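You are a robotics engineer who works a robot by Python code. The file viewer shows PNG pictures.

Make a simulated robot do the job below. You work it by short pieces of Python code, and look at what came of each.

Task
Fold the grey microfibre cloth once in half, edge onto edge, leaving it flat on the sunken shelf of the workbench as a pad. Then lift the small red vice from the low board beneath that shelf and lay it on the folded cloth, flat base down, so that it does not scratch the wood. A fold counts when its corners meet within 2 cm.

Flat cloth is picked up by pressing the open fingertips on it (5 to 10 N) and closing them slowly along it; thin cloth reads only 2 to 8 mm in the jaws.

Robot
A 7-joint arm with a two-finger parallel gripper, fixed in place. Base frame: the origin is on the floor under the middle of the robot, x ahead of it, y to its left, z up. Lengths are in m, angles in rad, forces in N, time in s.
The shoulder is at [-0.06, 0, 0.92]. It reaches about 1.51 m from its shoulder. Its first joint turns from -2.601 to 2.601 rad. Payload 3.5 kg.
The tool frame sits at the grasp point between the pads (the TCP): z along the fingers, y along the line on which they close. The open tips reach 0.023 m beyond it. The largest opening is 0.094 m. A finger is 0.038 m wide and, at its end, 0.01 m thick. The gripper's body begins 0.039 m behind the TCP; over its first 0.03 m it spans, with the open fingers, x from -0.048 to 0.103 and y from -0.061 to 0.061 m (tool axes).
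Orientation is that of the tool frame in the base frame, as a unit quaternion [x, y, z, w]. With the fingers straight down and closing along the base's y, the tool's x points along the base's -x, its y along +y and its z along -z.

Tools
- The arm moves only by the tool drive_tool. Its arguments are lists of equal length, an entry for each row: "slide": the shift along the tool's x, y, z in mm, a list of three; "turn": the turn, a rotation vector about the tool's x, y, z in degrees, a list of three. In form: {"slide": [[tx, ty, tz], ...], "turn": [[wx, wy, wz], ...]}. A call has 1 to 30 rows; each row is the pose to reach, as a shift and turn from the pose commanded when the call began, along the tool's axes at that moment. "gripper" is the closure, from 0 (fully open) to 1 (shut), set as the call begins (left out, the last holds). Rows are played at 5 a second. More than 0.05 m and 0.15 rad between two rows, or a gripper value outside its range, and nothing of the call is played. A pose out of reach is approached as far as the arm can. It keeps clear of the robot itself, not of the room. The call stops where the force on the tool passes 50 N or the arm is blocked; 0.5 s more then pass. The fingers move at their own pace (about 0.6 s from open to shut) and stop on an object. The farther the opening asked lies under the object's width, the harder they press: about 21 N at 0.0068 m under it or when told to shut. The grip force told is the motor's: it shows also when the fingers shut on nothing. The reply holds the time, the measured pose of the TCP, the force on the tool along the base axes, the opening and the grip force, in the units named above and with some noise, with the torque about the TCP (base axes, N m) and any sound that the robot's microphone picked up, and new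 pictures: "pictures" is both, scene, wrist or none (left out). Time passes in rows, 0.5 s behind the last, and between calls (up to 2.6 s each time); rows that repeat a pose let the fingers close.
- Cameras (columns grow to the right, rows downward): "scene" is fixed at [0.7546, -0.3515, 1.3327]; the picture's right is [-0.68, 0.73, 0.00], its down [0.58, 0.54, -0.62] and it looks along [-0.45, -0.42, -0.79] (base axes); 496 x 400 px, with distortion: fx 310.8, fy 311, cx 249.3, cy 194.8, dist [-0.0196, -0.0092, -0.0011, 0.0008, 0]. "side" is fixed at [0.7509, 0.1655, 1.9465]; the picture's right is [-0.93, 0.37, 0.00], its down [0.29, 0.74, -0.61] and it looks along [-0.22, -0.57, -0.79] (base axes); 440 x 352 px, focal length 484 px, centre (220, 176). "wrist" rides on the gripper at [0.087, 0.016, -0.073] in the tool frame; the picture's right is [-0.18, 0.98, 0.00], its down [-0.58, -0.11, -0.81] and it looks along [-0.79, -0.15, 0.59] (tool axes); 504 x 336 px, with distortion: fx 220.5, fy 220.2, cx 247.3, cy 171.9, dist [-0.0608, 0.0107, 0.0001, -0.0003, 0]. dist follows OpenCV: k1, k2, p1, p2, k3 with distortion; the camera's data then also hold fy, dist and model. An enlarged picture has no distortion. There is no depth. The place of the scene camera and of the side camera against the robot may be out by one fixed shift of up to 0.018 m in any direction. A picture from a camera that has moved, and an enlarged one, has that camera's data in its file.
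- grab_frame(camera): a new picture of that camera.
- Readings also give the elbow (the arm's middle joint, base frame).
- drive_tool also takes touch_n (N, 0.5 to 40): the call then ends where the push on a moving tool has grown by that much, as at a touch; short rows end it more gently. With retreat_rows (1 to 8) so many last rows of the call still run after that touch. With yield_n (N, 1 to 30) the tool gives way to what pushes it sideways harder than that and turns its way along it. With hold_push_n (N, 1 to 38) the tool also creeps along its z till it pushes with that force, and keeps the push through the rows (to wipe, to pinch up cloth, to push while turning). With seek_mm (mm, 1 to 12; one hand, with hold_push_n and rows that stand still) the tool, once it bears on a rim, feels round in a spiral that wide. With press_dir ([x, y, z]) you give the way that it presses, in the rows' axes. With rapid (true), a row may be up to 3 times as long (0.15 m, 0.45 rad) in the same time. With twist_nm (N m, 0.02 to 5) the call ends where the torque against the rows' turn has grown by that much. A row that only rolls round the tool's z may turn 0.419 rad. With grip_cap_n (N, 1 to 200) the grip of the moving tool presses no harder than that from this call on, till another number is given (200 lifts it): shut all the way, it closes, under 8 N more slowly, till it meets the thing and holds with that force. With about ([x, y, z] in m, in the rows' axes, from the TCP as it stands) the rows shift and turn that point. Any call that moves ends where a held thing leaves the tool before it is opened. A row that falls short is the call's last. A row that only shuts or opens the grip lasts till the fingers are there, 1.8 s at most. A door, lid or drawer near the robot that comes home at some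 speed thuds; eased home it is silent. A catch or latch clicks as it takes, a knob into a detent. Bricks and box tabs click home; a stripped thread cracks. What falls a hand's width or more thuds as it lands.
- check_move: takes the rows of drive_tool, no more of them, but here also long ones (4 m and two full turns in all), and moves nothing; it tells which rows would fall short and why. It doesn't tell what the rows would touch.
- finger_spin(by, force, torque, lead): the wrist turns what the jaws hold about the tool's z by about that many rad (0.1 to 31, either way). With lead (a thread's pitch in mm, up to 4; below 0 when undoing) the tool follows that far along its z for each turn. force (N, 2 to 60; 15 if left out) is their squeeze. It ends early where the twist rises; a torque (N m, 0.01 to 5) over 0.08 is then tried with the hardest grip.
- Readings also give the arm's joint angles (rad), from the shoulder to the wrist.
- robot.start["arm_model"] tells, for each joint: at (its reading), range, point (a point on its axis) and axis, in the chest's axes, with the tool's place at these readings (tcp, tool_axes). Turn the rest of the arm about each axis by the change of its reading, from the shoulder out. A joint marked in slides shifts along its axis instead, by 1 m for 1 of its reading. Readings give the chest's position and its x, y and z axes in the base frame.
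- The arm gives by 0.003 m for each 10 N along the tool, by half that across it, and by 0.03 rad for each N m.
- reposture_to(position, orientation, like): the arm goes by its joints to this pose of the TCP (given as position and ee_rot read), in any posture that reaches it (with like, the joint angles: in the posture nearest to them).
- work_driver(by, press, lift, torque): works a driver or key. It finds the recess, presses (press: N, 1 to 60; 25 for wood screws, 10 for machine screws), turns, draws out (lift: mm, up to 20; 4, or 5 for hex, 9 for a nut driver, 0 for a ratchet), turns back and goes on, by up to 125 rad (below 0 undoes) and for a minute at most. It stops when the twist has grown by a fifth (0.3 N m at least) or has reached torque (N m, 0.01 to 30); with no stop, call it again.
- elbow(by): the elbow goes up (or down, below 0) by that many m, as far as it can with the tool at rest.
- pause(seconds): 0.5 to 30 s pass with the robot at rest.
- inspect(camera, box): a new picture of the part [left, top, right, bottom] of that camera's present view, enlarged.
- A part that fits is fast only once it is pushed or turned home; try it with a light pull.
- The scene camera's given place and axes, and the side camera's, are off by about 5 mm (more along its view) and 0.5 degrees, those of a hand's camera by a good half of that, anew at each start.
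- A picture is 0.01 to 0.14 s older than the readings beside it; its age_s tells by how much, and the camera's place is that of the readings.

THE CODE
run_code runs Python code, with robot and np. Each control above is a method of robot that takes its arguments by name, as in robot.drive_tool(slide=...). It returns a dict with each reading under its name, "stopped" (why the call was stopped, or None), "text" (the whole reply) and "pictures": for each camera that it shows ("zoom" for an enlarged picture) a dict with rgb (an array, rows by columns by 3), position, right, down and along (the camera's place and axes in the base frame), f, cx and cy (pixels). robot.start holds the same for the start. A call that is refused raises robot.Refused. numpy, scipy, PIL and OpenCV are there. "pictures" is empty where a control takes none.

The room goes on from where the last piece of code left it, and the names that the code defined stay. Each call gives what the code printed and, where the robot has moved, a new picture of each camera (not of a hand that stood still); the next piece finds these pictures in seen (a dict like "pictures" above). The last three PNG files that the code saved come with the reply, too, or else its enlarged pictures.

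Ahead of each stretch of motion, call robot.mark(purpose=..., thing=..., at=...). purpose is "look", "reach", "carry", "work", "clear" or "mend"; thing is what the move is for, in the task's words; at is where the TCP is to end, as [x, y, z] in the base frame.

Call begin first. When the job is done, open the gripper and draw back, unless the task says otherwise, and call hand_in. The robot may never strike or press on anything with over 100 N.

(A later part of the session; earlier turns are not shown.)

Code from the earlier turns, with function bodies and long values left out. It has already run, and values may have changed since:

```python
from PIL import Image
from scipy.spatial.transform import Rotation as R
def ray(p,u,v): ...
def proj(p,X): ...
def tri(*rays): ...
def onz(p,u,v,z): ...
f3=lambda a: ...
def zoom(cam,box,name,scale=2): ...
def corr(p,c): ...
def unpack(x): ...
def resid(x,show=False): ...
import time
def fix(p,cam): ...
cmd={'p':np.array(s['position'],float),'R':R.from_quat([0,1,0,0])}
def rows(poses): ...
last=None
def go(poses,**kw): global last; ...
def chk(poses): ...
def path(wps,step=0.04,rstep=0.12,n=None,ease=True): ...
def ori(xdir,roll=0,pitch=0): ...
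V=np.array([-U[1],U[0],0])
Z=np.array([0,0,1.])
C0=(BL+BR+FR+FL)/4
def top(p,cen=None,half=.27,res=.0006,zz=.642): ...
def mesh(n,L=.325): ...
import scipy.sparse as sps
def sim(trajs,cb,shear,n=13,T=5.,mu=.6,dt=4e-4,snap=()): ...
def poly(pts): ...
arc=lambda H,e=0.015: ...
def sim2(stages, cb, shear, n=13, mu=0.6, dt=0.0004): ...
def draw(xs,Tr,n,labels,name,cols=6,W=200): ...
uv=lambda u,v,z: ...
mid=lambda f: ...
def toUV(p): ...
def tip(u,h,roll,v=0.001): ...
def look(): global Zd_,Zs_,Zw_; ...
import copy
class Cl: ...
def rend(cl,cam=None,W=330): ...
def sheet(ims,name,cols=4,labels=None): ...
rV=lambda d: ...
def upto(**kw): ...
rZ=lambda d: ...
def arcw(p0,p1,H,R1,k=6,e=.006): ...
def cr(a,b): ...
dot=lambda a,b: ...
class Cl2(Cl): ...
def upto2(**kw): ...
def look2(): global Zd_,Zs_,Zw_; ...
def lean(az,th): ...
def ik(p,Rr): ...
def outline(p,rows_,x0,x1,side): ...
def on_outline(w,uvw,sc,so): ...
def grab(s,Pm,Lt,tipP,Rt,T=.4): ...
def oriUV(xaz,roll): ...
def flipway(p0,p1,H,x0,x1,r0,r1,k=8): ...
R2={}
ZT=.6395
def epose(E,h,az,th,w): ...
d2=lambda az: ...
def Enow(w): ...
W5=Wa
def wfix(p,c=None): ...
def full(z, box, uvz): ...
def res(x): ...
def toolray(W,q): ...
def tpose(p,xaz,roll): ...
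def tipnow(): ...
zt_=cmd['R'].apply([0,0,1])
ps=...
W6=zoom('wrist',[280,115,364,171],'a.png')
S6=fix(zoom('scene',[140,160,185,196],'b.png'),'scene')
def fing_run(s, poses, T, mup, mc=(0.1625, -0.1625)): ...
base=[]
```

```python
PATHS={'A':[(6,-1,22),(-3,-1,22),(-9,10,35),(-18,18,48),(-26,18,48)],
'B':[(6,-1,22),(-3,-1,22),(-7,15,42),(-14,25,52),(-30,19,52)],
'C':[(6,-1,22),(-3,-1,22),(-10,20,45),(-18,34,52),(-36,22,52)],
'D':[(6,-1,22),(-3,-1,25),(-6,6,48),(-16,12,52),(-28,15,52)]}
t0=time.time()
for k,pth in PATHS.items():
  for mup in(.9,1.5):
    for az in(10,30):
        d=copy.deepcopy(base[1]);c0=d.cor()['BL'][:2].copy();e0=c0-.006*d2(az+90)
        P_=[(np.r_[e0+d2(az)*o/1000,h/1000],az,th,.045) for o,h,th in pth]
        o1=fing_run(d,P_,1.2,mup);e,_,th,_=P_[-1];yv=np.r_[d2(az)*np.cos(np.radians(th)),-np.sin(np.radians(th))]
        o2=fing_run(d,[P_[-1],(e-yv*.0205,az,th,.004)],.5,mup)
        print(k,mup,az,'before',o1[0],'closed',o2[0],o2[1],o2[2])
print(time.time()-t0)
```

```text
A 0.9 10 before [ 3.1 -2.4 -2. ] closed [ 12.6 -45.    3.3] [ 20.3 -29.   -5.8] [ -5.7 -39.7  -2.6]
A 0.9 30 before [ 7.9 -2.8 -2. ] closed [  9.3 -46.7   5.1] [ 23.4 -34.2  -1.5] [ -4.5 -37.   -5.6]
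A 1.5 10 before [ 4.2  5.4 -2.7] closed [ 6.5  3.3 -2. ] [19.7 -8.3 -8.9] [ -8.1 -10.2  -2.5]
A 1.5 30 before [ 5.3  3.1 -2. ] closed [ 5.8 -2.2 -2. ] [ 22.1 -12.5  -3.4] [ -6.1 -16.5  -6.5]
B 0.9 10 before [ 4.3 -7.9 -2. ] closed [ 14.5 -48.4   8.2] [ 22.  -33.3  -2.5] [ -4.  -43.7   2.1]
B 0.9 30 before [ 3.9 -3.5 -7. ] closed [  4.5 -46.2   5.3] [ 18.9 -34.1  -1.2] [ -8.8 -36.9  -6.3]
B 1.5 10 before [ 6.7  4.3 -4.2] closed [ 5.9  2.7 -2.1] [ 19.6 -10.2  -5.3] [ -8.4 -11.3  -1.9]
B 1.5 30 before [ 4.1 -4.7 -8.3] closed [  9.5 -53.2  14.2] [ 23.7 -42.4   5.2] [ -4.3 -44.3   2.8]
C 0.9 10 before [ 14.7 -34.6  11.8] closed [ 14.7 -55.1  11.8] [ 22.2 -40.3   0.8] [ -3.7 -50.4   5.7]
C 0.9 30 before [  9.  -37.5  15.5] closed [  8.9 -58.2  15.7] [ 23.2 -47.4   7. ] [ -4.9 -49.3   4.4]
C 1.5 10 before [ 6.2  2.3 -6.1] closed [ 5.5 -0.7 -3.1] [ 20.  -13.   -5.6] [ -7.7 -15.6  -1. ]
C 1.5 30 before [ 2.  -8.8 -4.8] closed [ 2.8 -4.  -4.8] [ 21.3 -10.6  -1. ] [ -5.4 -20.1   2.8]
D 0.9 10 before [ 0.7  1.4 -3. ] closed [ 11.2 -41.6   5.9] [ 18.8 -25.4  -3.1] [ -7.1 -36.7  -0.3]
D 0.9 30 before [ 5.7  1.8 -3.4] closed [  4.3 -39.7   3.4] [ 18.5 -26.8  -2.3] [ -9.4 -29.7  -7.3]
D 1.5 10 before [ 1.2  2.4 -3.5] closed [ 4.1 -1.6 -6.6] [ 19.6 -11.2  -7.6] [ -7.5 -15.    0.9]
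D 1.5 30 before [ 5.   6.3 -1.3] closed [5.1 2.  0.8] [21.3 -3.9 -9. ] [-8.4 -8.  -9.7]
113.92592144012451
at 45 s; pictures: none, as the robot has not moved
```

```python
def fing_run2(s,poses,T,mup,hold=None):
    Pm=[(.1625-a_,-.1625+b_) for a_ in np.arange(0,.05,.006) for b_ in np.arange(0,.19,.006)];Wd=s.wts(Pm);Ws=sps.csr_matrix(Wd)
    A=np.array([np.r_[e,az,th,w] for e,az,th,w in poses],float);ns=int(T/s.dt);t=np.linspace(0,len(A)-1,ns+1);A=np.stack([np.interp(t,np.arange(len(A)),A[:,k]) for k in range(6)],1)
    az=np.radians(A[:,3]);th=np.radians(A[:,4]);h=np.stack([np.cos(az),np.sin(az),0*az],1);X=np.stack([-np.sin(az),np.cos(az),0*az],1)
    Y=h*np.cos(th)[:,None]-Z*np.sin(th)[:,None];Zt=-h*np.sin(th)[:,None]-Z*np.cos(th)[:,None];M=np.stack([X,Y,Zt],2);E=A[:,:3]-[0,0,.002];half=np.array([.019,.005,.025])
    cen=[E+Y*.005-Zt*.025,E-Y*(A[:,5:6]+.005)-Zt*.025]
    for it in range(ns):
        x0=s.x.copy();s.step(hold);P_=Ws@x0
        for c in cen:
            L=(P_-c[it])@M[it];q=abs(L)-half;o=np.maximum(q,0);d=np.sqrt(dot(o,o));ok=d<.003
            if not ok.any():continue
            L=L[ok];q=q[ok];o=o[ok];d=d[ok];ins=d<1e-7;nl=o/(d[:,None]+1e-12);nl[ins]=np.eye(3)[q[ins].argmax(1)];d=np.where(ins,q.max(1),d);nl*=np.sign(L);nn=nl@M[it].T
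            vf=(c[it+1]+L@M[it+1].T-P_[ok])/s.dt;Wk=Wd[ok]
            for rep in range(3):
                vr=Wk@s.v-vf;vn=dot(vr,nn);gp=d-.002;j=np.maximum(-np.where(gp<0,gp*.15,gp)/s.dt-vn,0);act=j>0
                if not act.any():break
                cw=1/np.maximum(Wk@(Wk[act].sum(0)),.3);j*=cw;vt=vr-vn[:,None]*nn;sp=np.sqrt(dot(vt,vt))+1e-12
                s.v+=Wk.T@(j[:,None]*nn-vt*(np.minimum(mup*j,sp*cw)/sp)[:,None])
        s.x[:]=x0+s.dt*s.v;s.x[:,2]=np.maximum(s.x[:,2],0)
    return np.round(((s.wts([(.1625,-.1625),(.1625,-.1425),(.1625,-.1225)])@s.x-E[-1])@M[-1])*1000*[1,-1,-1],1)
d0=copy.deepcopy(base[0]);ed=d0.wts([(.1625,-.1625+b_) for b_ in np.arange(0,.23,.02)])@d0.x;print(np.round(ed,3))
# raise the edge into an arch 11..15 cm from the tip, as in the pictures
d0.W=d0.wts([(.1625,-.05),(.1625,-.015)]);d0.Wi=d0.W.T@np.linalg.inv(d0.W@d0.W.T+.08*np.eye(2));G0=d0.W@d0.x;G1=G0+[0,-.003,0];G1[:,2]=.034
for it in range(600):d0.step(G0+(G1-G0)*min(it/400,1))
cE=G1.mean(0)[:2];tp=d0.cor()['BL'][:2].copy();dirn=tp-cE;dirn/=np.linalg.norm(dirn);az0=np.degrees(np.arctan2(dirn[1],dirn[0]))+90;print(cE,tp,az0)
ims=[];lb=[];t0=time.time()
for mup in(.9,1.5):
  for dep,hh in((.018,.02),(.028,.02)):
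    d=copy.deepcopy(d0);nn=d2(az0)
    fing_run2(d,[(np.r_[cE+nn*.01,hh],az0,55,.034),(np.r_[cE-nn*dep,hh],az0,55,.034)],.4,mup,G1)
    e1=np.r_[tp-dirn*.008-nn*dep,hh]
    o1=fing_run2(d,[(np.r_[cE-nn*dep,hh],az0,55,.034),(e1,az0,55,.034)],1.5,mup);ims.append(rend(d));lb.append((mup,dep))
    yv=np.r_[nn*np.cos(np.radians(55)),-np.sin(np.radians(55))]
    o2=fing_run2(d,[(e1,az0,55,.034),(e1-yv*.015,az0,55,.004)],.4,mup);print(mup,dep,o1.tolist(),o2.tolist())
print(time.time()-t0);sheet(ims,'a.png',4,lb)
```

```text
[[ 0.057 -0.017  0.   ]
 [ 0.038 -0.01   0.   ]
 [ 0.02  -0.003  0.006]
 [ 0.002  0.004  0.012]
 [-0.017  0.011  0.013]
 [-0.036  0.017  0.012]
 [-0.055  0.022  0.012]
 [-0.059  0.005  0.013]
 [-0.067  0.018  0.019]
 [-0.075  0.034  0.029]
 [-0.085  0.051  0.032]
 [-0.096  0.067  0.033]]
[-0.0547  0.0109] [ 0.0525 -0.0126] 77.62112711177508
0.9 0.018 [[-31.2, -5.0, -24.2], [-13.9, -3.9, -14.2], [1.8, 1.8, -3.2]] [[-22.1, -18.8, -25.6], [-11.6, -6.7, -13.5], [3.7, 1.8, -3.8]]
0.9 0.028 [[-34.5, -2.2, -28.3], [-18.4, -3.1, -16.5], [-3.9, 1.0, -3.4]] [[-23.3, -15.3, -31.0], [-12.6, -5.6, -17.2], [1.2, 1.7, -4.7]]
1.5 0.018 [[-80.7, 3.6, -36.5], [-65.9, -4.1, -25.5], [-51.3, -11.6, -14.0]] [[-84.5, -23.7, -18.9], [-66.2, -28.1, -12.1], [-49.2, -25.1, -2.0]]
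1.5 0.028 [[-79.9, -8.5, -19.3], [-63.5, -15.1, -9.8], [-47.6, -16.6, 2.2]] [[-79.7, -23.8, -18.8], [-64.2, -22.6, -6.3], [-49.9, -16.6, 6.3]]
20.44089150428772
at 45 s; pictures: a.png
```

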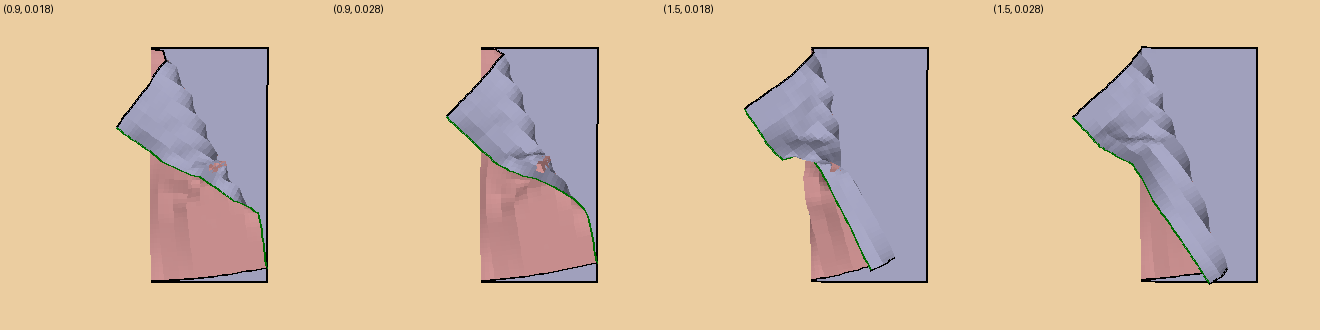

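```python
w6=wfix(W6)
def onv(p,q,v0):
    o,d=ray(p,*q);t=(v0-(o-C0)@V)/(d@V);return np.round(toUV(o+t*d),4)
for q in((613,348),(540,373),(460,393),(388,402),(300,405),(200,398)):print(q,onv(w6,q,-.021),onv(w6,q,-.017))
for q in((375,428),(420,402),(465,381)):print('S',q,onv(S6,q,-.021),onv(S6,q,-.017))
base2=[]
for b,sc in((base[1],2.5),(base[0],2.5)):
    d=copy.deepcopy(b);d.th=.008;d.kb=d.kb*sc
    d.W=d.wts([(.1625,-.1625)]);d.Wi=d.W.T/1.08;G0=d.W@d.x;g=d.x.reshape(d.n,d.n,3);cu=g[:int(d.n*.7),d.n//2,0].max();G1=G0.copy();G1[0,0]=cu+.022;G1[0,2]=.012
    for it in range(500):d.step(G0+(G1-G0)*min(it/300,1))
    d.rest(.6);base2.append(d);g=d.x.reshape(d.n,d.n,3);print(d.cor()['BL'],g[-2,0],g[-1,1],g[-1,2],g[-3,0],'crease',g[:int(d.n*.7),d.n//2-1,0].max())
sheet([rend(b) for b in base2],'a.png',2)
```

```text
(613, 348) [ 0.0444 -0.021   0.6463] [ 0.0438 -0.017   0.6498]
(540, 373) [ 0.0374 -0.021   0.6484] [ 0.037  -0.017   0.6519]
(460, 393) [ 0.0299 -0.021   0.6498] [ 0.0296 -0.017   0.6533]
(388, 402) [ 0.0231 -0.021   0.65  ] [ 0.0229 -0.017   0.6535]
(300, 405) [ 0.0148 -0.021   0.6491] [ 0.0148 -0.017   0.6526]
(200, 398) [ 0.0051 -0.021   0.6467] [ 0.0053 -0.017   0.6503]
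S (375, 428) [ 0.0449 -0.021   0.6442] [ 0.045  -0.017   0.6484]
S (420, 402) [ 0.0383 -0.021   0.6462] [ 0.0384 -0.017   0.6504]
S (465, 381) [ 0.0319 -0.021   0.6472] [ 0.0321 -0.017   0.6514]
[ 0.0063 -0.0071  0.0188] [ 0.0068 -0.0251  0.0211] [-0.0117 -0.0072  0.0199] [-0.0296 -0.0075  0.017 ] [ 0.007  -0.043   0.0185] crease 0.014057868310785803
[ 0.0559 -0.0093  0.    ] [ 0.05   -0.0287 -0.    ] [ 0.037  -0.0028  0.0039] [0.0198 0.0035 0.0127] [ 0.0435 -0.048   0.    ] crease 0.01966745503929627
at 45 s; pictures: a.png
```

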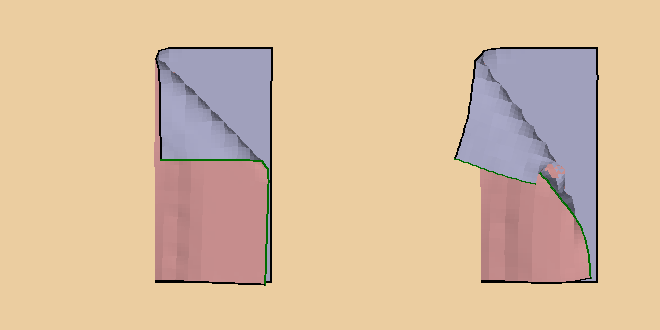

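```python
base2=[]
for b,sc,ov in((base[1],1.,.02),(base[0],1.,.02)):
    d=copy.deepcopy(b);d.th=.008;d.kb=d.kb*sc
    d.W=d.wts([(.1625,-.1625),(.1625,-.12),(.12,-.1625)]);d.Wi=d.W.T@np.linalg.inv(d.W@d.W.T+.08*np.eye(3));G0=d.W@d.x;g=d.x.reshape(d.n,d.n,3);cu=g[:int(d.n*.7),d.n//2-1,0].max();G1=G0.copy();du=cu+ov-G0[0,0];G1[:,0]+=np.array([1,1,.7])*du;G1[:,2]=.016
    for it in range(800):d.step(G0+(G1-G0)*min(it/500,1))
    d.rest(.6);base2.append(d);g=d.x.reshape(d.n,d.n,3);print(d.cor()['BL'],g[-2,0],g[-1,1],g[-1,2],g[-3,0],'crease',g[:int(d.n*.7),d.n//2-1,0].max())
sheet([rend(b) for b in base2],'a.png',2)
```

```text
[ 0.0343 -0.0128 -0.    ] [ 0.0297 -0.0303  0.    ] [ 0.0182 -0.0085  0.007 ] [ 0.0024 -0.0046  0.0149] [ 0.0251 -0.0477  0.0007] crease 0.01421568465559005
[ 0.0482 -0.0084  0.    ] [ 0.043 -0.028  0.   ] [ 0.029  -0.0032  0.0038] [0.0112 0.0018 0.0122] [ 0.0374 -0.0475 -0.    ] crease 0.02001849409761196
at 45 s; pictures: a.png
```

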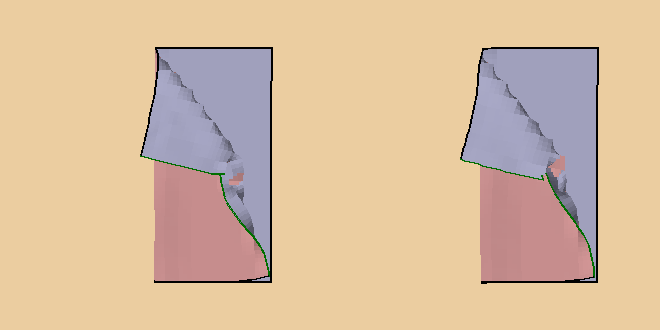

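```python
PATHS={'A':[(6,-2,20),(-5,-2,20),(-10,8,35),(-18,16,50),(-28,16,50)],
'D':[(6,-2,20),(-4,-2,22),(-8,4,48),(-18,9,52),(-30,13,52)],
'E':[(6,-2,20),(-5,-2,20),(-14,12,35),(-26,24,52),(-40,18,52)]}
t0=time.time()
for k,pth in PATHS.items():
  for mup in(.9,1.5):
    for az in(70,95):
        d=copy.deepcopy(base2[0]);c0=d.cor()['BL'][:2].copy();e0=c0+d2(az)*(.004 if az>80 else 0)
        P_=[(np.r_[e0+d2(az)*o/1000,h/1000],az,th,.055) for o,h,th in pth]
        o1=fing_run2(d,P_,1.2,mup);e,_,th,_=P_[-1];yv=np.r_[d2(az)*np.cos(np.radians(th)),-np.sin(np.radians(th))]
        o2=fing_run2(d,[P_[-1],(e-yv*.0255,az,th,.004)],.5,mup)
        print(k,mup,az,'before',o1[0],o1[1],'closed',o2[0],o2[1])
print(time.time()-t0)
```

```text
A 0.9 70 before [-2.5  2.   3.9] [17.4  1.6  5.7] closed [-1.7  2.   3.5] [17.9  0.8  3. ]
A 0.9 95 before [0.6 2.  0.1] [17.9  1.   9.6] closed [ 3.7  2.1 -3. ] [20.7  0.4  6.1]
A 1.5 70 before [-3.9  1.6 -1.8] [15.8  2.1  1.2] closed [-3.7  1.8 -1.3] [16.2  1.8  0.7]
A 1.5 95 before [0.7 2.  0.3] [18.   0.9  9.7] closed [1.6 1.8 0.2] [18.5  0.2  9.6]
D 0.9 70 before [-2.9  2.   4.8] [16.8  1.8  7.6] closed [-1.8  2.   4.3] [17.8  0.8  4.6]
D 0.9 95 before [0.4 2.  0. ] [17.1  3.4 10.4] closed [ 3.4  2.  -2.9] [20.   0.5  7.1]
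D 1.5 70 before [-0.5  2.   3.1] [19.3  2.   5.5] closed [-0.6  2.   4.5] [19.1  1.   5. ]
D 1.5 95 before [ 1.   2.  -0.3] [17.8  1.1 10.2] closed [1.8 1.9 0.2] [18.5  0.3 10.1]
E 0.9 70 before [-2.4  2.   7. ] [17.4  1.1  8.1] closed [-0.9  2.  -0.4] [18.6  0.7  0.8]
E 0.9 95 before [ 1.8  2.  -1.8] [18.1  0.9  9.3] closed [ 4.2  2.4 -5.2] [20.   0.1  5.5]
E 1.5 70 before [-3.6  2.  -0.3] [16.1  2.8  2.5] closed [ -1.7 -22.6 -17.8] [ 16.2 -19.6  -9.7]
E 1.5 95 before [ 1.8  2.  -1.8] [18.1  0.9  9.2] closed [ 3.   2.  -1.5] [19.   0.3  9. ]
68.82619142532349
at 45 s; pictures: none, as the robot has not moved
```

```python
for q in((302,425),(330,490),(360,550),(400,630)):print(toUV(onz(Zs_,*q,.646)))
wg=.0599;Eb=np.array([.0462,-.005])
way=[epose((.025,.045),.07,45,12,wg),epose((.044,0.003),.036,86,18,wg),epose(Eb,.012,88,18,wg)]
ps=path(way,step=.022,rstep=.12);chk(ps);print(len(ps))
robot.mark(purpose='reach',thing='grey microfibre cloth, back corner',at=list(map(float,epose(Eb,.004,88,18,wg)[0])))
r=go(ps,gripper=0.36)
r=go([epose(Eb,.012-.003*i,88,18,wg) for i in range(1,6)],touch_n=1.5)
print(Enow(wg))
Wa=zoom('wrist',[150,20,400,200],'a.png');Sa=fix(zoom('scene',[120,135,220,215],'b.png'),'scene');Da=fix(zoom('side',[135,110,220,178],'c.png'),'side')
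```

```text
[ 0.0234 -0.0218  0.646 ]
[0.023  0.0152 0.646 ]
[0.0213 0.0485 0.646 ]
[0.019  0.0909 0.646 ]
every row is in reach
17
t: 49.0
position: [0.5036, -0.9549, 0.6801]
ee_rot: [0.2, 0.967, -0.153, -0.03]
contact_force: [0.3, 0.1, 0.5]
torque: [0.0, -0.01, 0.01]
gripper_width: 0.0607
gripper_force: 0.1
joint angles: [0.997, 1.503, 0.267, 0.274, -0.265, -1.332, -0.548]
elbow: [0.4718, -0.8254, 0.8565]
joints allow a turn about the tool's z of: [3.491, -2.443]
chest position: [-0.0595, -0.0019, 0.9184]
chest axes: [[1.0, 0.0, 0.0003], [0.0, 1.0, 0.0013], [-0.0003, -0.0013, 1.0]]
t: 50.3
position: [0.5051, -0.9543, 0.6747]
ee_rot: [0.2, 0.967, -0.152, -0.031]
contact_force: [0.3, -0.2, 0.3]
torque: [0.04, 0.01, 0.01]
gripper_width: 0.0607
gripper_force: 0.0
joint angles: [0.997, 1.497, 0.267, 0.274, -0.267, -1.326, -0.546]
elbow: [0.4718, -0.8212, 0.8487]
joints allow a turn about the tool's z of: [3.491, -2.443]
chest position: [-0.0595, -0.0019, 0.9184]
chest axes: [[1.0, 0.0, 0.0004], [0.0, 1.0, 0.0013], [-0.0004, -0.0013, 1.0]]
stopped in row 4: the force on the tool changed by as much as was asked; the commanded pose now lies on the row's line, as far along as the tool got
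[ 0.0454 -0.0039  0.0041]
at 50 s; pictures: scene, wrist, side, a.png, b.png, c.png
```

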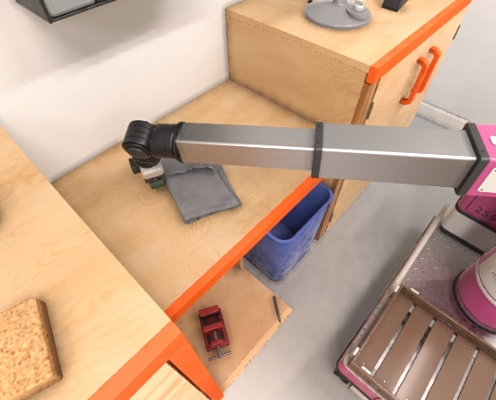

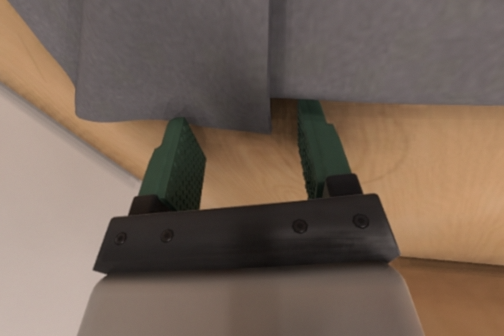

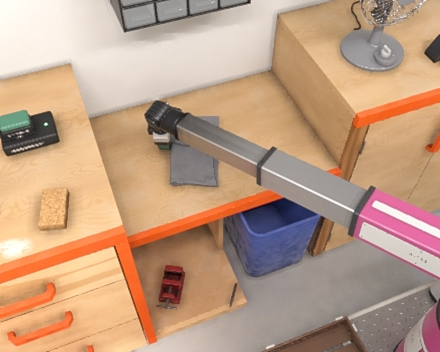

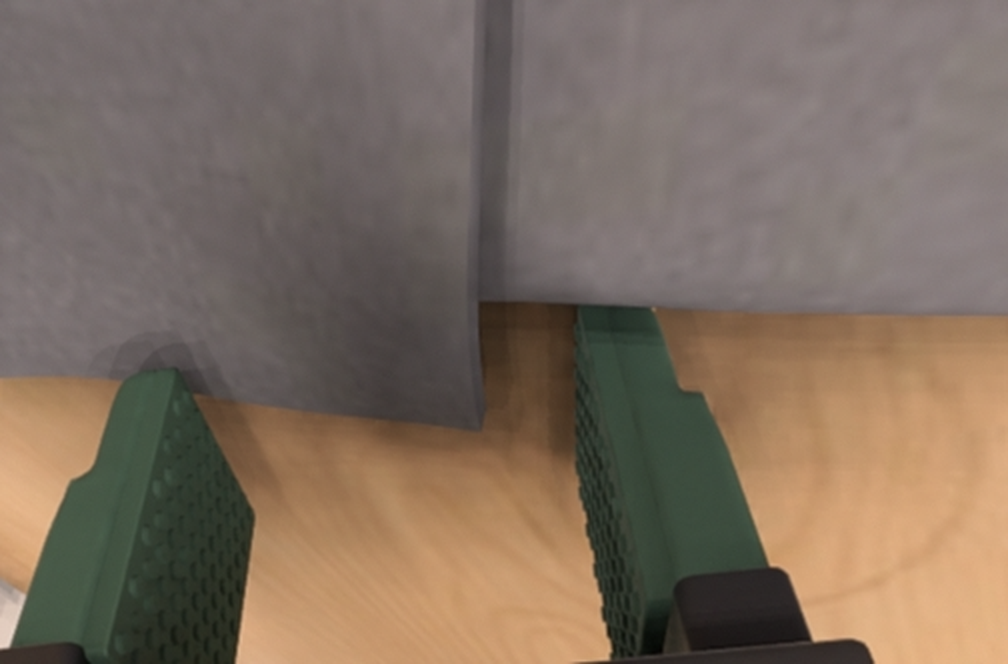

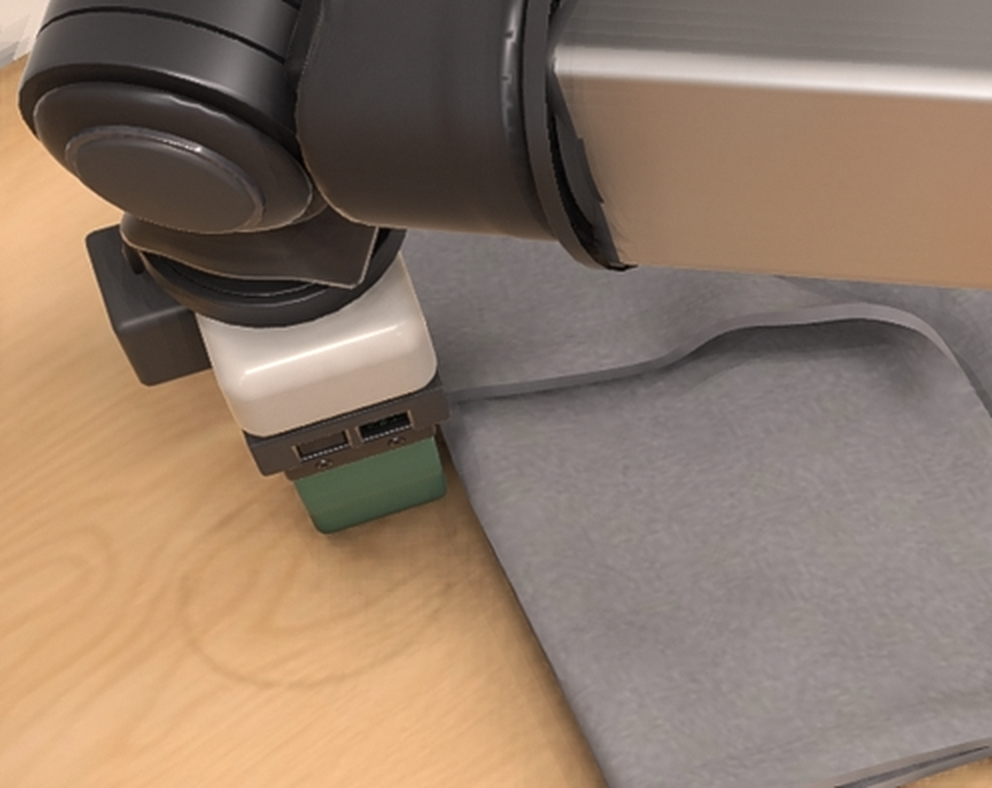

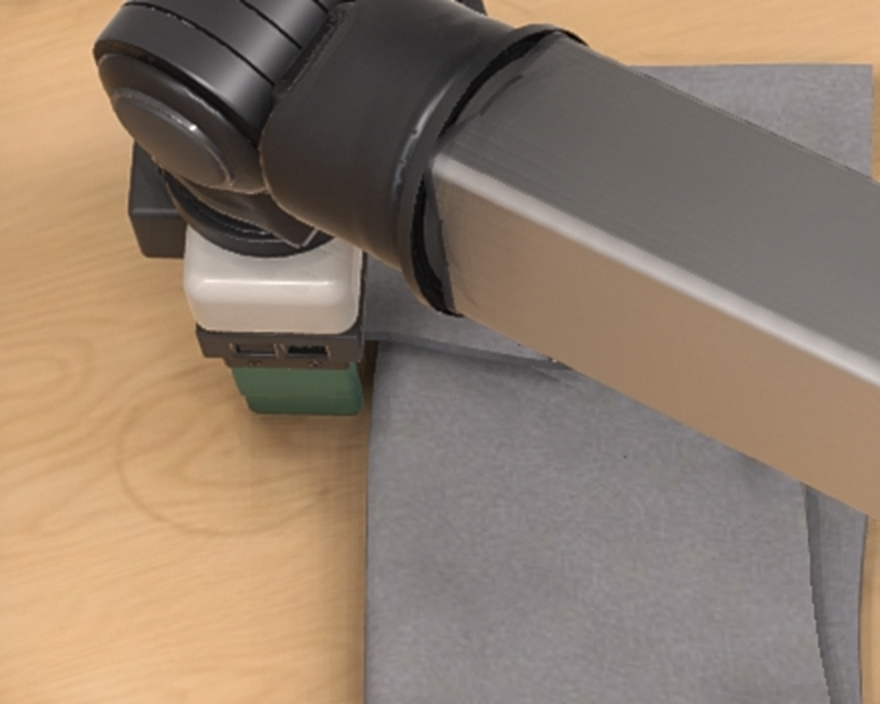

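```python
W7=wfix(Wa)
X,e=tri(ray(W7,478,430),ray(S6,354,412),ray(w6,638,379));print('tip top',toUV(X),e)
X,e=tri(ray(W7,478,430),ray(S6,354,412));print('tip top',toUV(X),e)
# green edge, top line, in w6
ge=np.array([(638,379),(560,406),(470,430),(388,441),(300,441),(200,436)],float)[::-1]
for q in((472,380),(470,330),(470,280),(473,200),(476,100)):
    o,d=ray(W7,*q);zs_=np.linspace(.635,.675,400);Pts=o+np.outer((zs_-o[2])/d[2],d);qq=proj(w6,Pts);e=qq[:,1]-np.interp(qq[:,0],ge[:,0],ge[:,1]);print(q,toUV(Pts[np.argmin(abs(e))]))
print(toUV(cmd['p']))
```

```text
tip top [ 0.0459 -0.0173  0.6521] [0.0014416722772610075, 0.0008660502338862899, 0.001271714747075202]
tip top [ 0.0464 -0.0174  0.6509] [0.0009108637956997129, 0.0009108637956999285]
(472, 380) [ 0.0235 -0.0113  0.6632]
(470, 330) [ 0.0155 -0.0105  0.6629]
(470, 280) [ 0.0087 -0.0097  0.6622]
(473, 200) [-0.0013 -0.0079  0.662 ]
(476, 100) [-0.0115 -0.0062  0.662 ]
[ 0.0446 -0.0253  0.6747]
at 50 s; pictures: none, as the robot has not moved
```

```python
K=[(13,4.6,18),(8,4.6,18),(3,4.6,18),(-1.5,4.6,18),(-4.5,5.0,21),(-5.5,6.4,28),(-6.5,8,35),(-7.5,9.6,42),(-10,11.2,48),(-14,13.2,51),(-19,15.4,52),(-24,17.6,52),(-28,19,52)]
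ps=[epose((.0458,-.017+o/1000),h/1000,88,th,wg) for o,h,th in K[1:]];chk(ps)
robot.mark(purpose='reach',thing='grey microfibre cloth, back corner',at=list(map(float,ps[-1][0])))
r=go(ps);print(Enow(wg))
Wa=zoom('wrist',[150,20,400,200],'a.png');Sa=fix(zoom('scene',[120,135,220,215],'b.png'),'scene')
```

```text
every row is in reach
t: 52.9
position: [0.4987, -0.9727, 0.6966]
ee_rot: [0.181, 0.881, -0.428, -0.088]
contact_force: [-0.3, 0.3, 0.6]
torque: [-0.01, -0.02, 0.03]
gripper_width: 0.0607
gripper_force: 0.0
joint angles: [0.946, 1.461, 0.253, 0.26, -0.871, -1.082, -0.262]
elbow: [0.4959, -0.7685, 0.8162]
joints allow a turn about the tool's z of: [3.142, -2.618]
chest position: [-0.0595, -0.0019, 0.9184]
chest axes: [[1.0, 0.0001, 0.0003], [-0.0001, 1.0, 0.0013], [-0.0003, -0.0013, 1.0]]
[ 0.0454 -0.0444  0.0193]
at 53 s; pictures: scene, wrist, side, a.png, b.png
```

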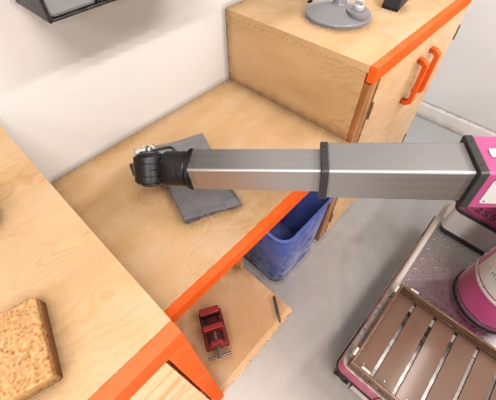

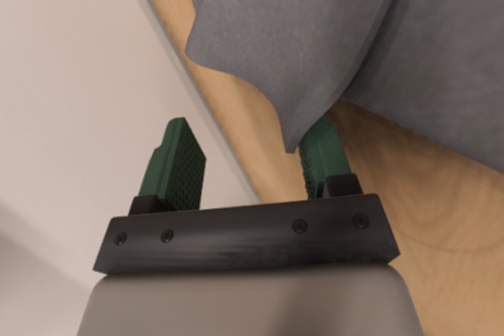

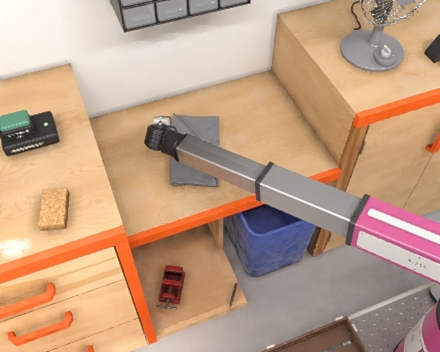

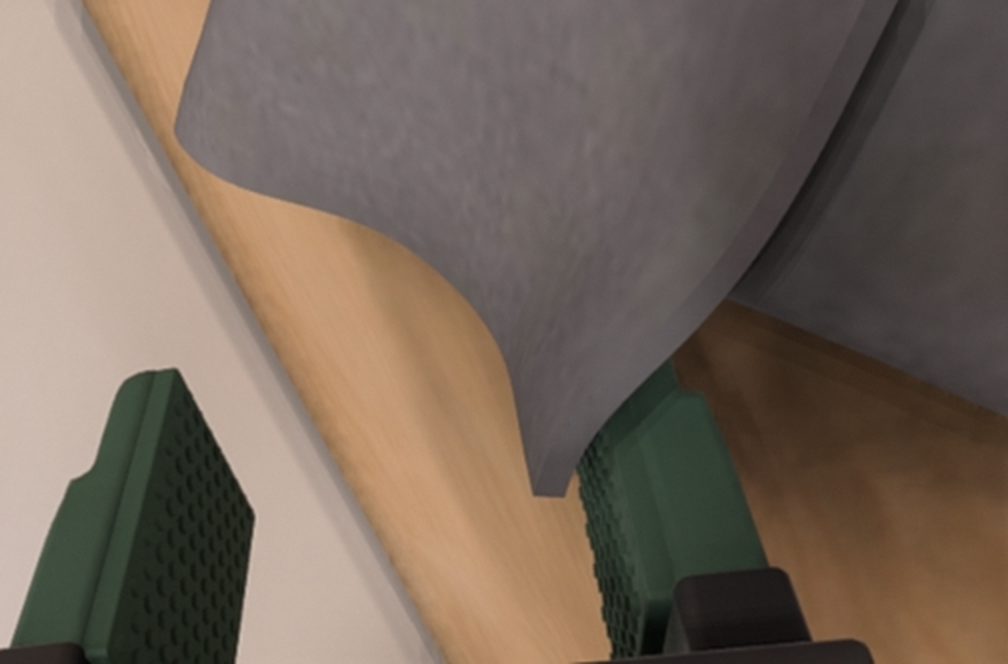

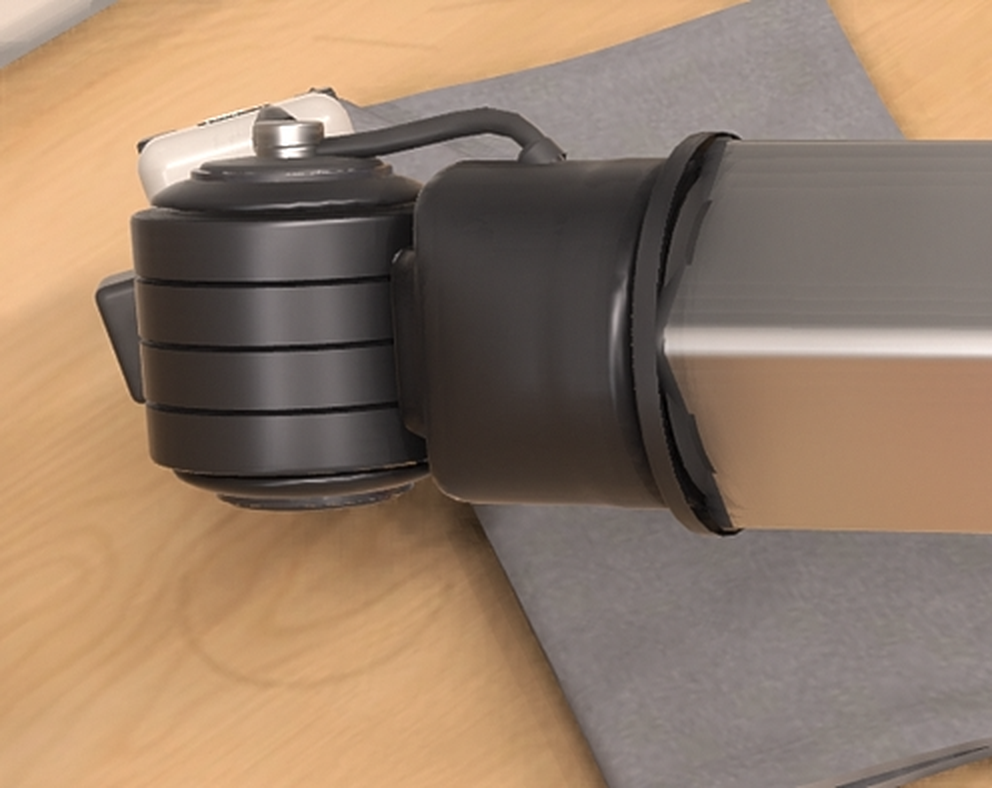

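```python
for q in((550,495),(585,450)):
    o,d=toolray(Wa,q);print(q,[np.round((o+d*(xx-o[0])/d[0])*1000,1) for xx in(.019,.01,.005,0,-.005)])
r=go([(cmd['p'],cmd['R'])],gripper=1.0,grip_cap_n=15)
Wa=zoom('wrist',[150,20,400,200],'a.png')
```

```text
(550, 495) [array([ 19. ,  24.4, -12.1]), array([10. , 25.1, -4.4]), array([ 5. , 25.5, -0.1]), array([ 0. , 25.9,  4.1]), array([-5. , 26.3,  8.4])]
(585, 450) [array([19. , 29.5, -5.4]), array([10. , 30.9,  3.1]), array([ 5. , 31.6,  7.8]), array([ 0. , 32.3, 12.5]), array([-5. , 33.1, 17.3])]
t: 54.9
position: [0.4992, -0.9724, 0.6965]
ee_rot: [0.183, 0.88, -0.43, -0.088]
contact_force: [0.3, 0.6, 0.2]
mean force: [0.02, 0.05, -0.11]
torque: [-0.03, 0.03, 0.0]
gripper_width: 0.0004
gripper_force: 0.0
joint angles: [0.946, 1.459, 0.253, 0.26, -0.873, -1.08, -0.257]
elbow: [0.4945, -0.7668, 0.815]
joints allow a turn about the tool's z of: [3.142, -2.618]
chest position: [-0.0595, -0.0019, 0.9184]
chest axes: [[1.0, 0.0, 0.0003], [0.0, 1.0, 0.0013], [-0.0003, -0.0013, 1.0]]
at 55 s; pictures: scene, wrist, side, a.png
```

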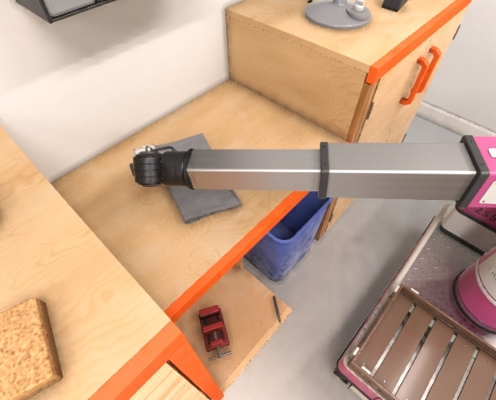

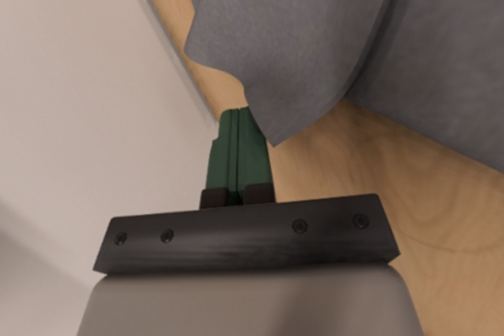

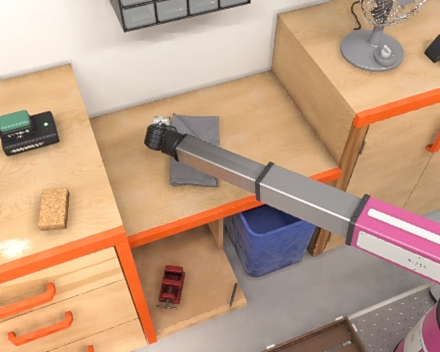

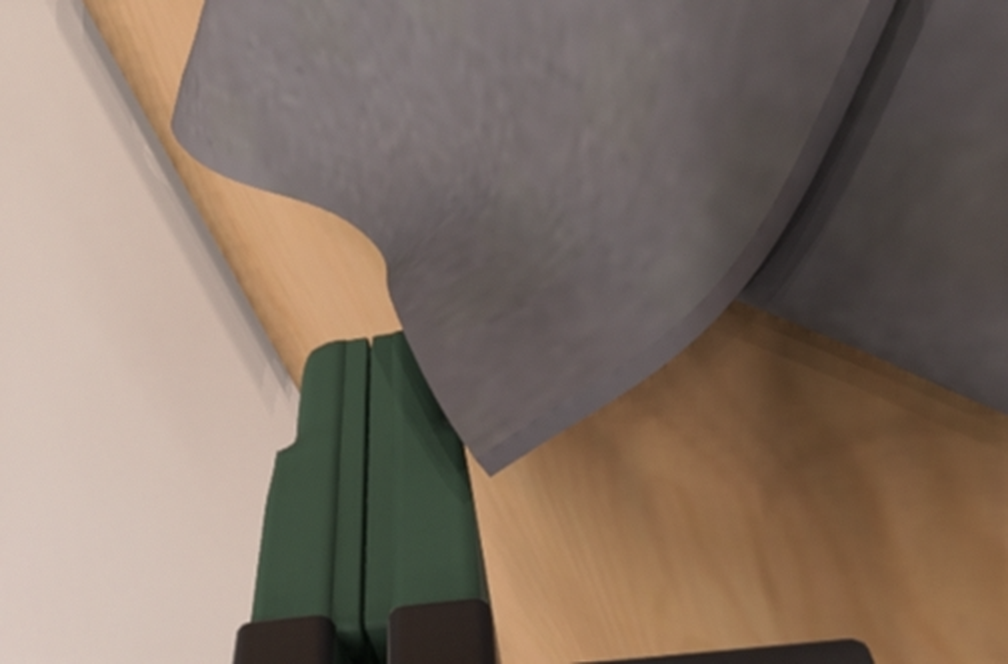

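```python
Rm=R.from_quat(last['ee_rot']);pm=np.array(last['position'])
for q in((492,474),(465,445),(403,330),(385,265),(600,412),(735,295)):
    o,d=toolray(Wa,q);print(q,[(np.round((o+d*(xx-o[0])/d[0])*1000,0).tolist(),np.round(toUV(pm+Rm.apply(o+d*(xx-o[0])/d[0]))-[0,0,ZT],3).tolist()) for xx in(.021,.03,.04)])
W8=wfix(Wa)
Da=fix(zoom('side',[140,100,213,159],'b.png'),'side');Sa=fix(zoom('scene',[120,125,202,191],'c.png'),'scene')
```

```text
(492, 474) [([21.0, 19.0, -9.0], [0.025, -0.025, 0.048]), ([30.0, 19.0, -17.0], [0.017, -0.018, 0.053]), ([40.0, 19.0, -26.0], [0.007, -0.011, 0.058])]
(465, 445) [([21.0, 16.0, -3.0], [0.025, -0.031, 0.047]), ([30.0, 16.0, -12.0], [0.016, -0.024, 0.052]), ([40.0, 17.0, -22.0], [0.007, -0.015, 0.057])]
(403, 330) [([21.0, 8.0, 22.0], [0.024, -0.056, 0.038]), ([30.0, 9.0, 9.0], [0.016, -0.045, 0.044]), ([40.0, 11.0, -4.0], [0.006, -0.033, 0.051])]
(385, 265) [([21.0, 5.0, 39.0], [0.024, -0.071, 0.029]), ([30.0, 7.0, 24.0], [0.015, -0.058, 0.036]), ([40.0, 9.0, 9.0], [0.006, -0.044, 0.044])]
(600, 412) [([21.0, 33.0, -1.0], [0.026, -0.023, 0.032]), ([30.0, 31.0, -10.0], [0.017, -0.016, 0.039]), ([40.0, 29.0, -20.0], [0.007, -0.009, 0.046])]
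(735, 295) [([21.0, 54.0, 18.0], [0.026, -0.025, 0.004]), ([30.0, 49.0, 7.0], [0.017, -0.018, 0.014]), ([40.0, 44.0, -6.0], [0.007, -0.011, 0.026])]
at 55 s; pictures: b.png, c.png
```

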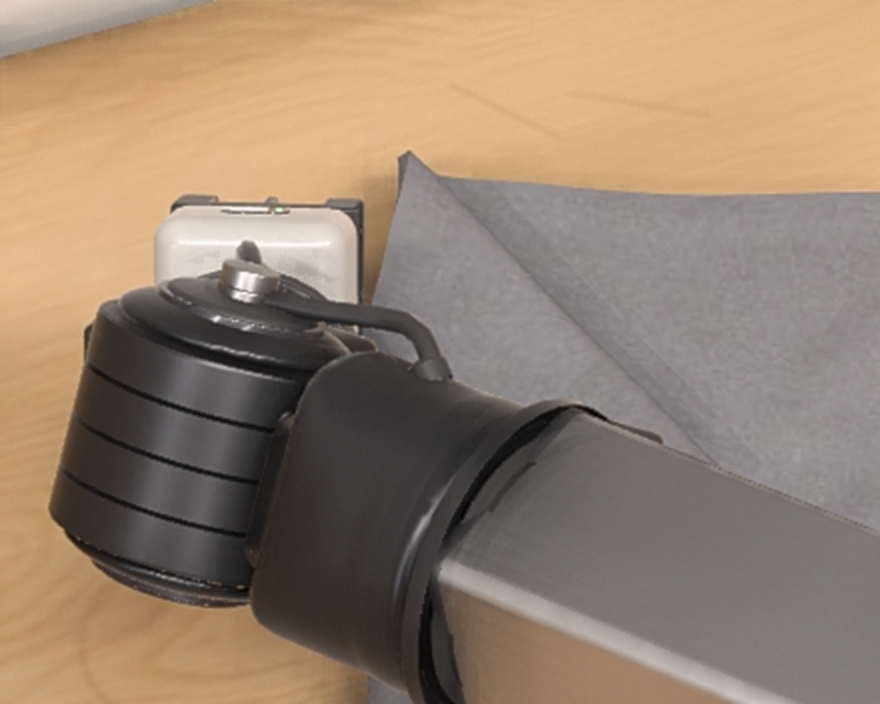

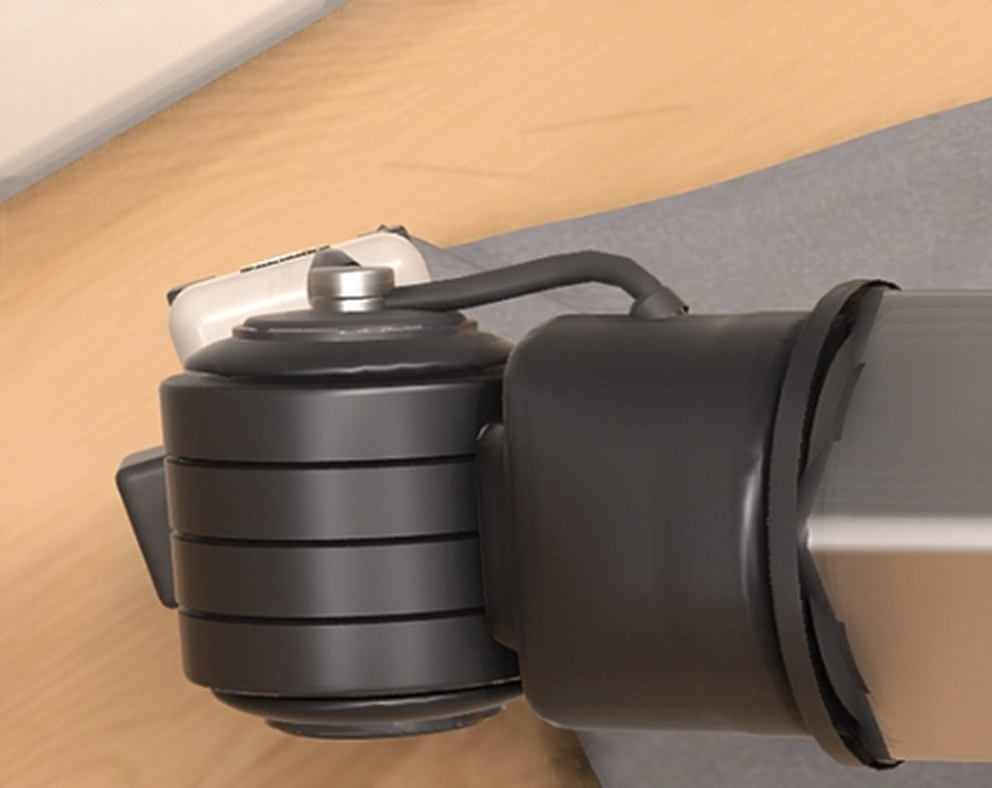

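```python
wg=.04
ps=[(cmd['p'],cmd['R'])]+[epose(E,h,az,th,wg) for E,h,az,th in [((.0455,-.049),.0255,86,52),((.045,-.047),.024,80,51),((.043,-.045),.023,73,50),((.040,-.042),.023,66,48),((.036,-.039),.023,59,47),((.032,-.036),.023,53,46),((.029,-.034),.023,50,45)]]
chk(ps)
robot.mark(purpose='mend',thing='grey microfibre cloth, back corner',at=list(map(float,ps[-1][0])))
r=go(ps,gripper=0.575);print(Enow(wg))
Wa=zoom('wrist',[150,20,400,200],'a.png')
```

```text
every row is in reach
t: 57.4
position: [0.4892, -0.9562, 0.6939]
ee_rot: [0.471, 0.795, -0.328, -0.196]
contact_force: [-0.6, 0.8, 0.4]
torque: [-0.02, 0.02, -0.02]
gripper_width: 0.0401
gripper_force: 0.0
joint angles: [0.939, 1.478, 0.284, 0.291, -0.777, -1.599, 0.159]
elbow: [0.5372, -0.8172, 0.8258]
joints allow a turn about the tool's z of: [2.793, -3.142]
chest position: [-0.0595, -0.0019, 0.9184]
chest axes: [[1.0, 0.0, 0.0003], [0.0, 1.0, 0.0013], [-0.0003, -0.0013, 1.0]]
[ 0.0291 -0.0344  0.024 ]
at 57 s; pictures: scene, wrist, side, a.png
```

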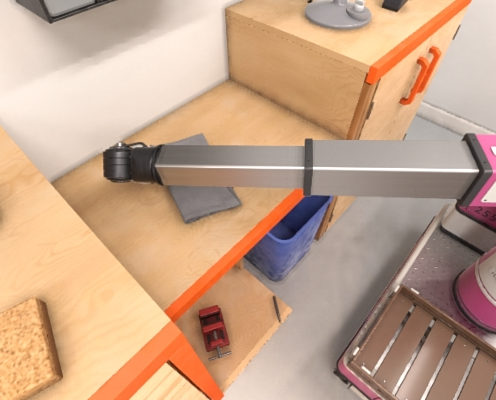

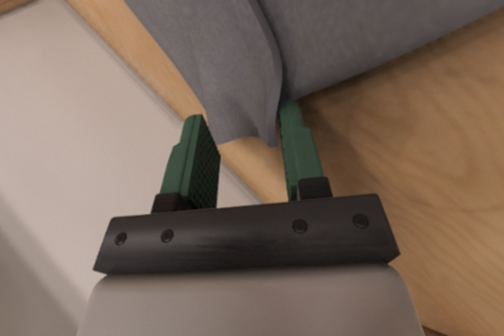

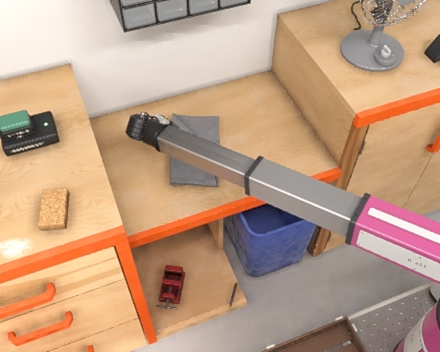

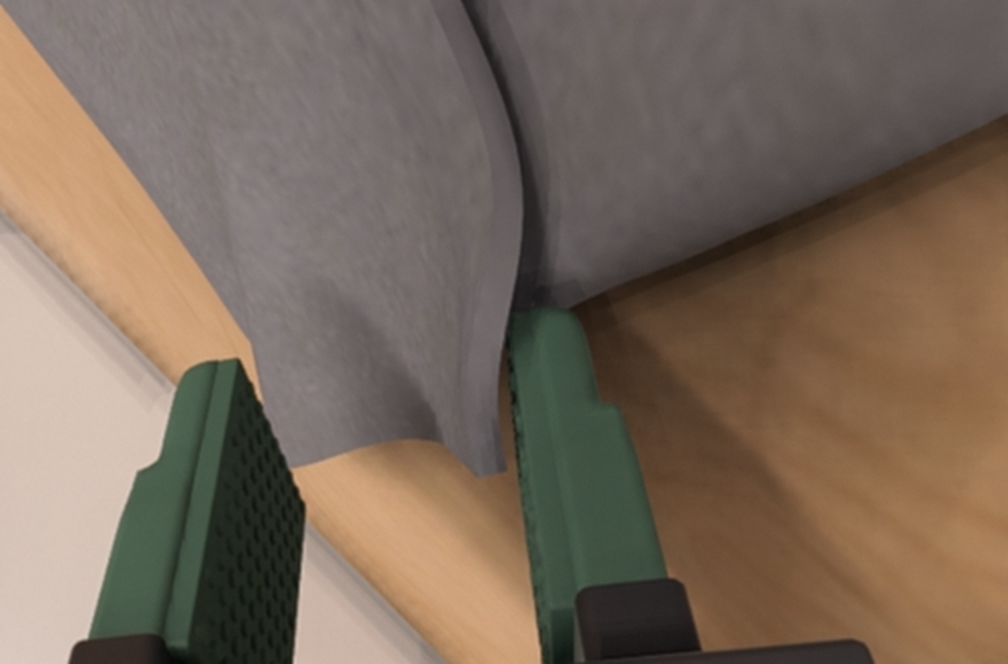

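```python
for q in((490,475),(512,320)):
    o,d=toolray(Wa,q);print(q,[np.round((o+d*(xx-o[0])/d[0])*1000,1) for xx in(.019,.01,.005,0,-.005)])
zt_=cmd['R'].apply([0,0,1]);yt_=cmd['R'].apply([0,1,0]);pc=cmd['p'].copy()
robot.mark(purpose='mend',thing='grey microfibre cloth, back corner',at=list(map(float,pc+yt_*.011+zt_*.003)))
r=go([(pc+yt_*.006+zt_*.0015,cmd['R']),(pc+yt_*.011+zt_*.003,cmd['R']),(pc+yt_*.011+zt_*.003,cmd['R'])],gripper=1.0,grip_cap_n=15)
Wa=zoom('wrist',[150,20,400,200],'a.png')
```

```text
(490, 475) [array([19. , 19.2, -7.1]), array([10. , 19. ,  1.1]), array([ 5. , 18.9,  5.7]), array([-0. , 18.8, 10.2]), array([-5. , 18.7, 14.8])]
(512, 320) [array([19. , 24.6, 22.9]), array([10. , 25.1, 34.8]), array([ 5. , 25.4, 41.4]), array([ 0. , 25.6, 48. ]), array([-5. , 25.9, 54.6])]
t: 58.6
position: [0.4947, -0.9536, 0.6829]
ee_rot: [0.471, 0.794, -0.329, -0.197]
contact_force: [0.0, 0.3, 0.4]
torque: [0.01, 0.03, 0.01]
gripper_width: 0.0058
gripper_force: 0.6
joint angles: [0.934, 1.468, 0.286, 0.291, -0.78, -1.597, 0.168]
elbow: [0.5438, -0.8172, 0.8155]
joints allow a turn about the tool's z of: [2.793, -3.142]
chest position: [-0.0595, -0.0019, 0.9184]
chest axes: [[1.0, 0.0, 0.0003], [0.0, 1.0, 0.0013], [-0.0003, -0.0013, 1.0]]
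at 59 s; pictures: scene, wrist, side, a.png
```

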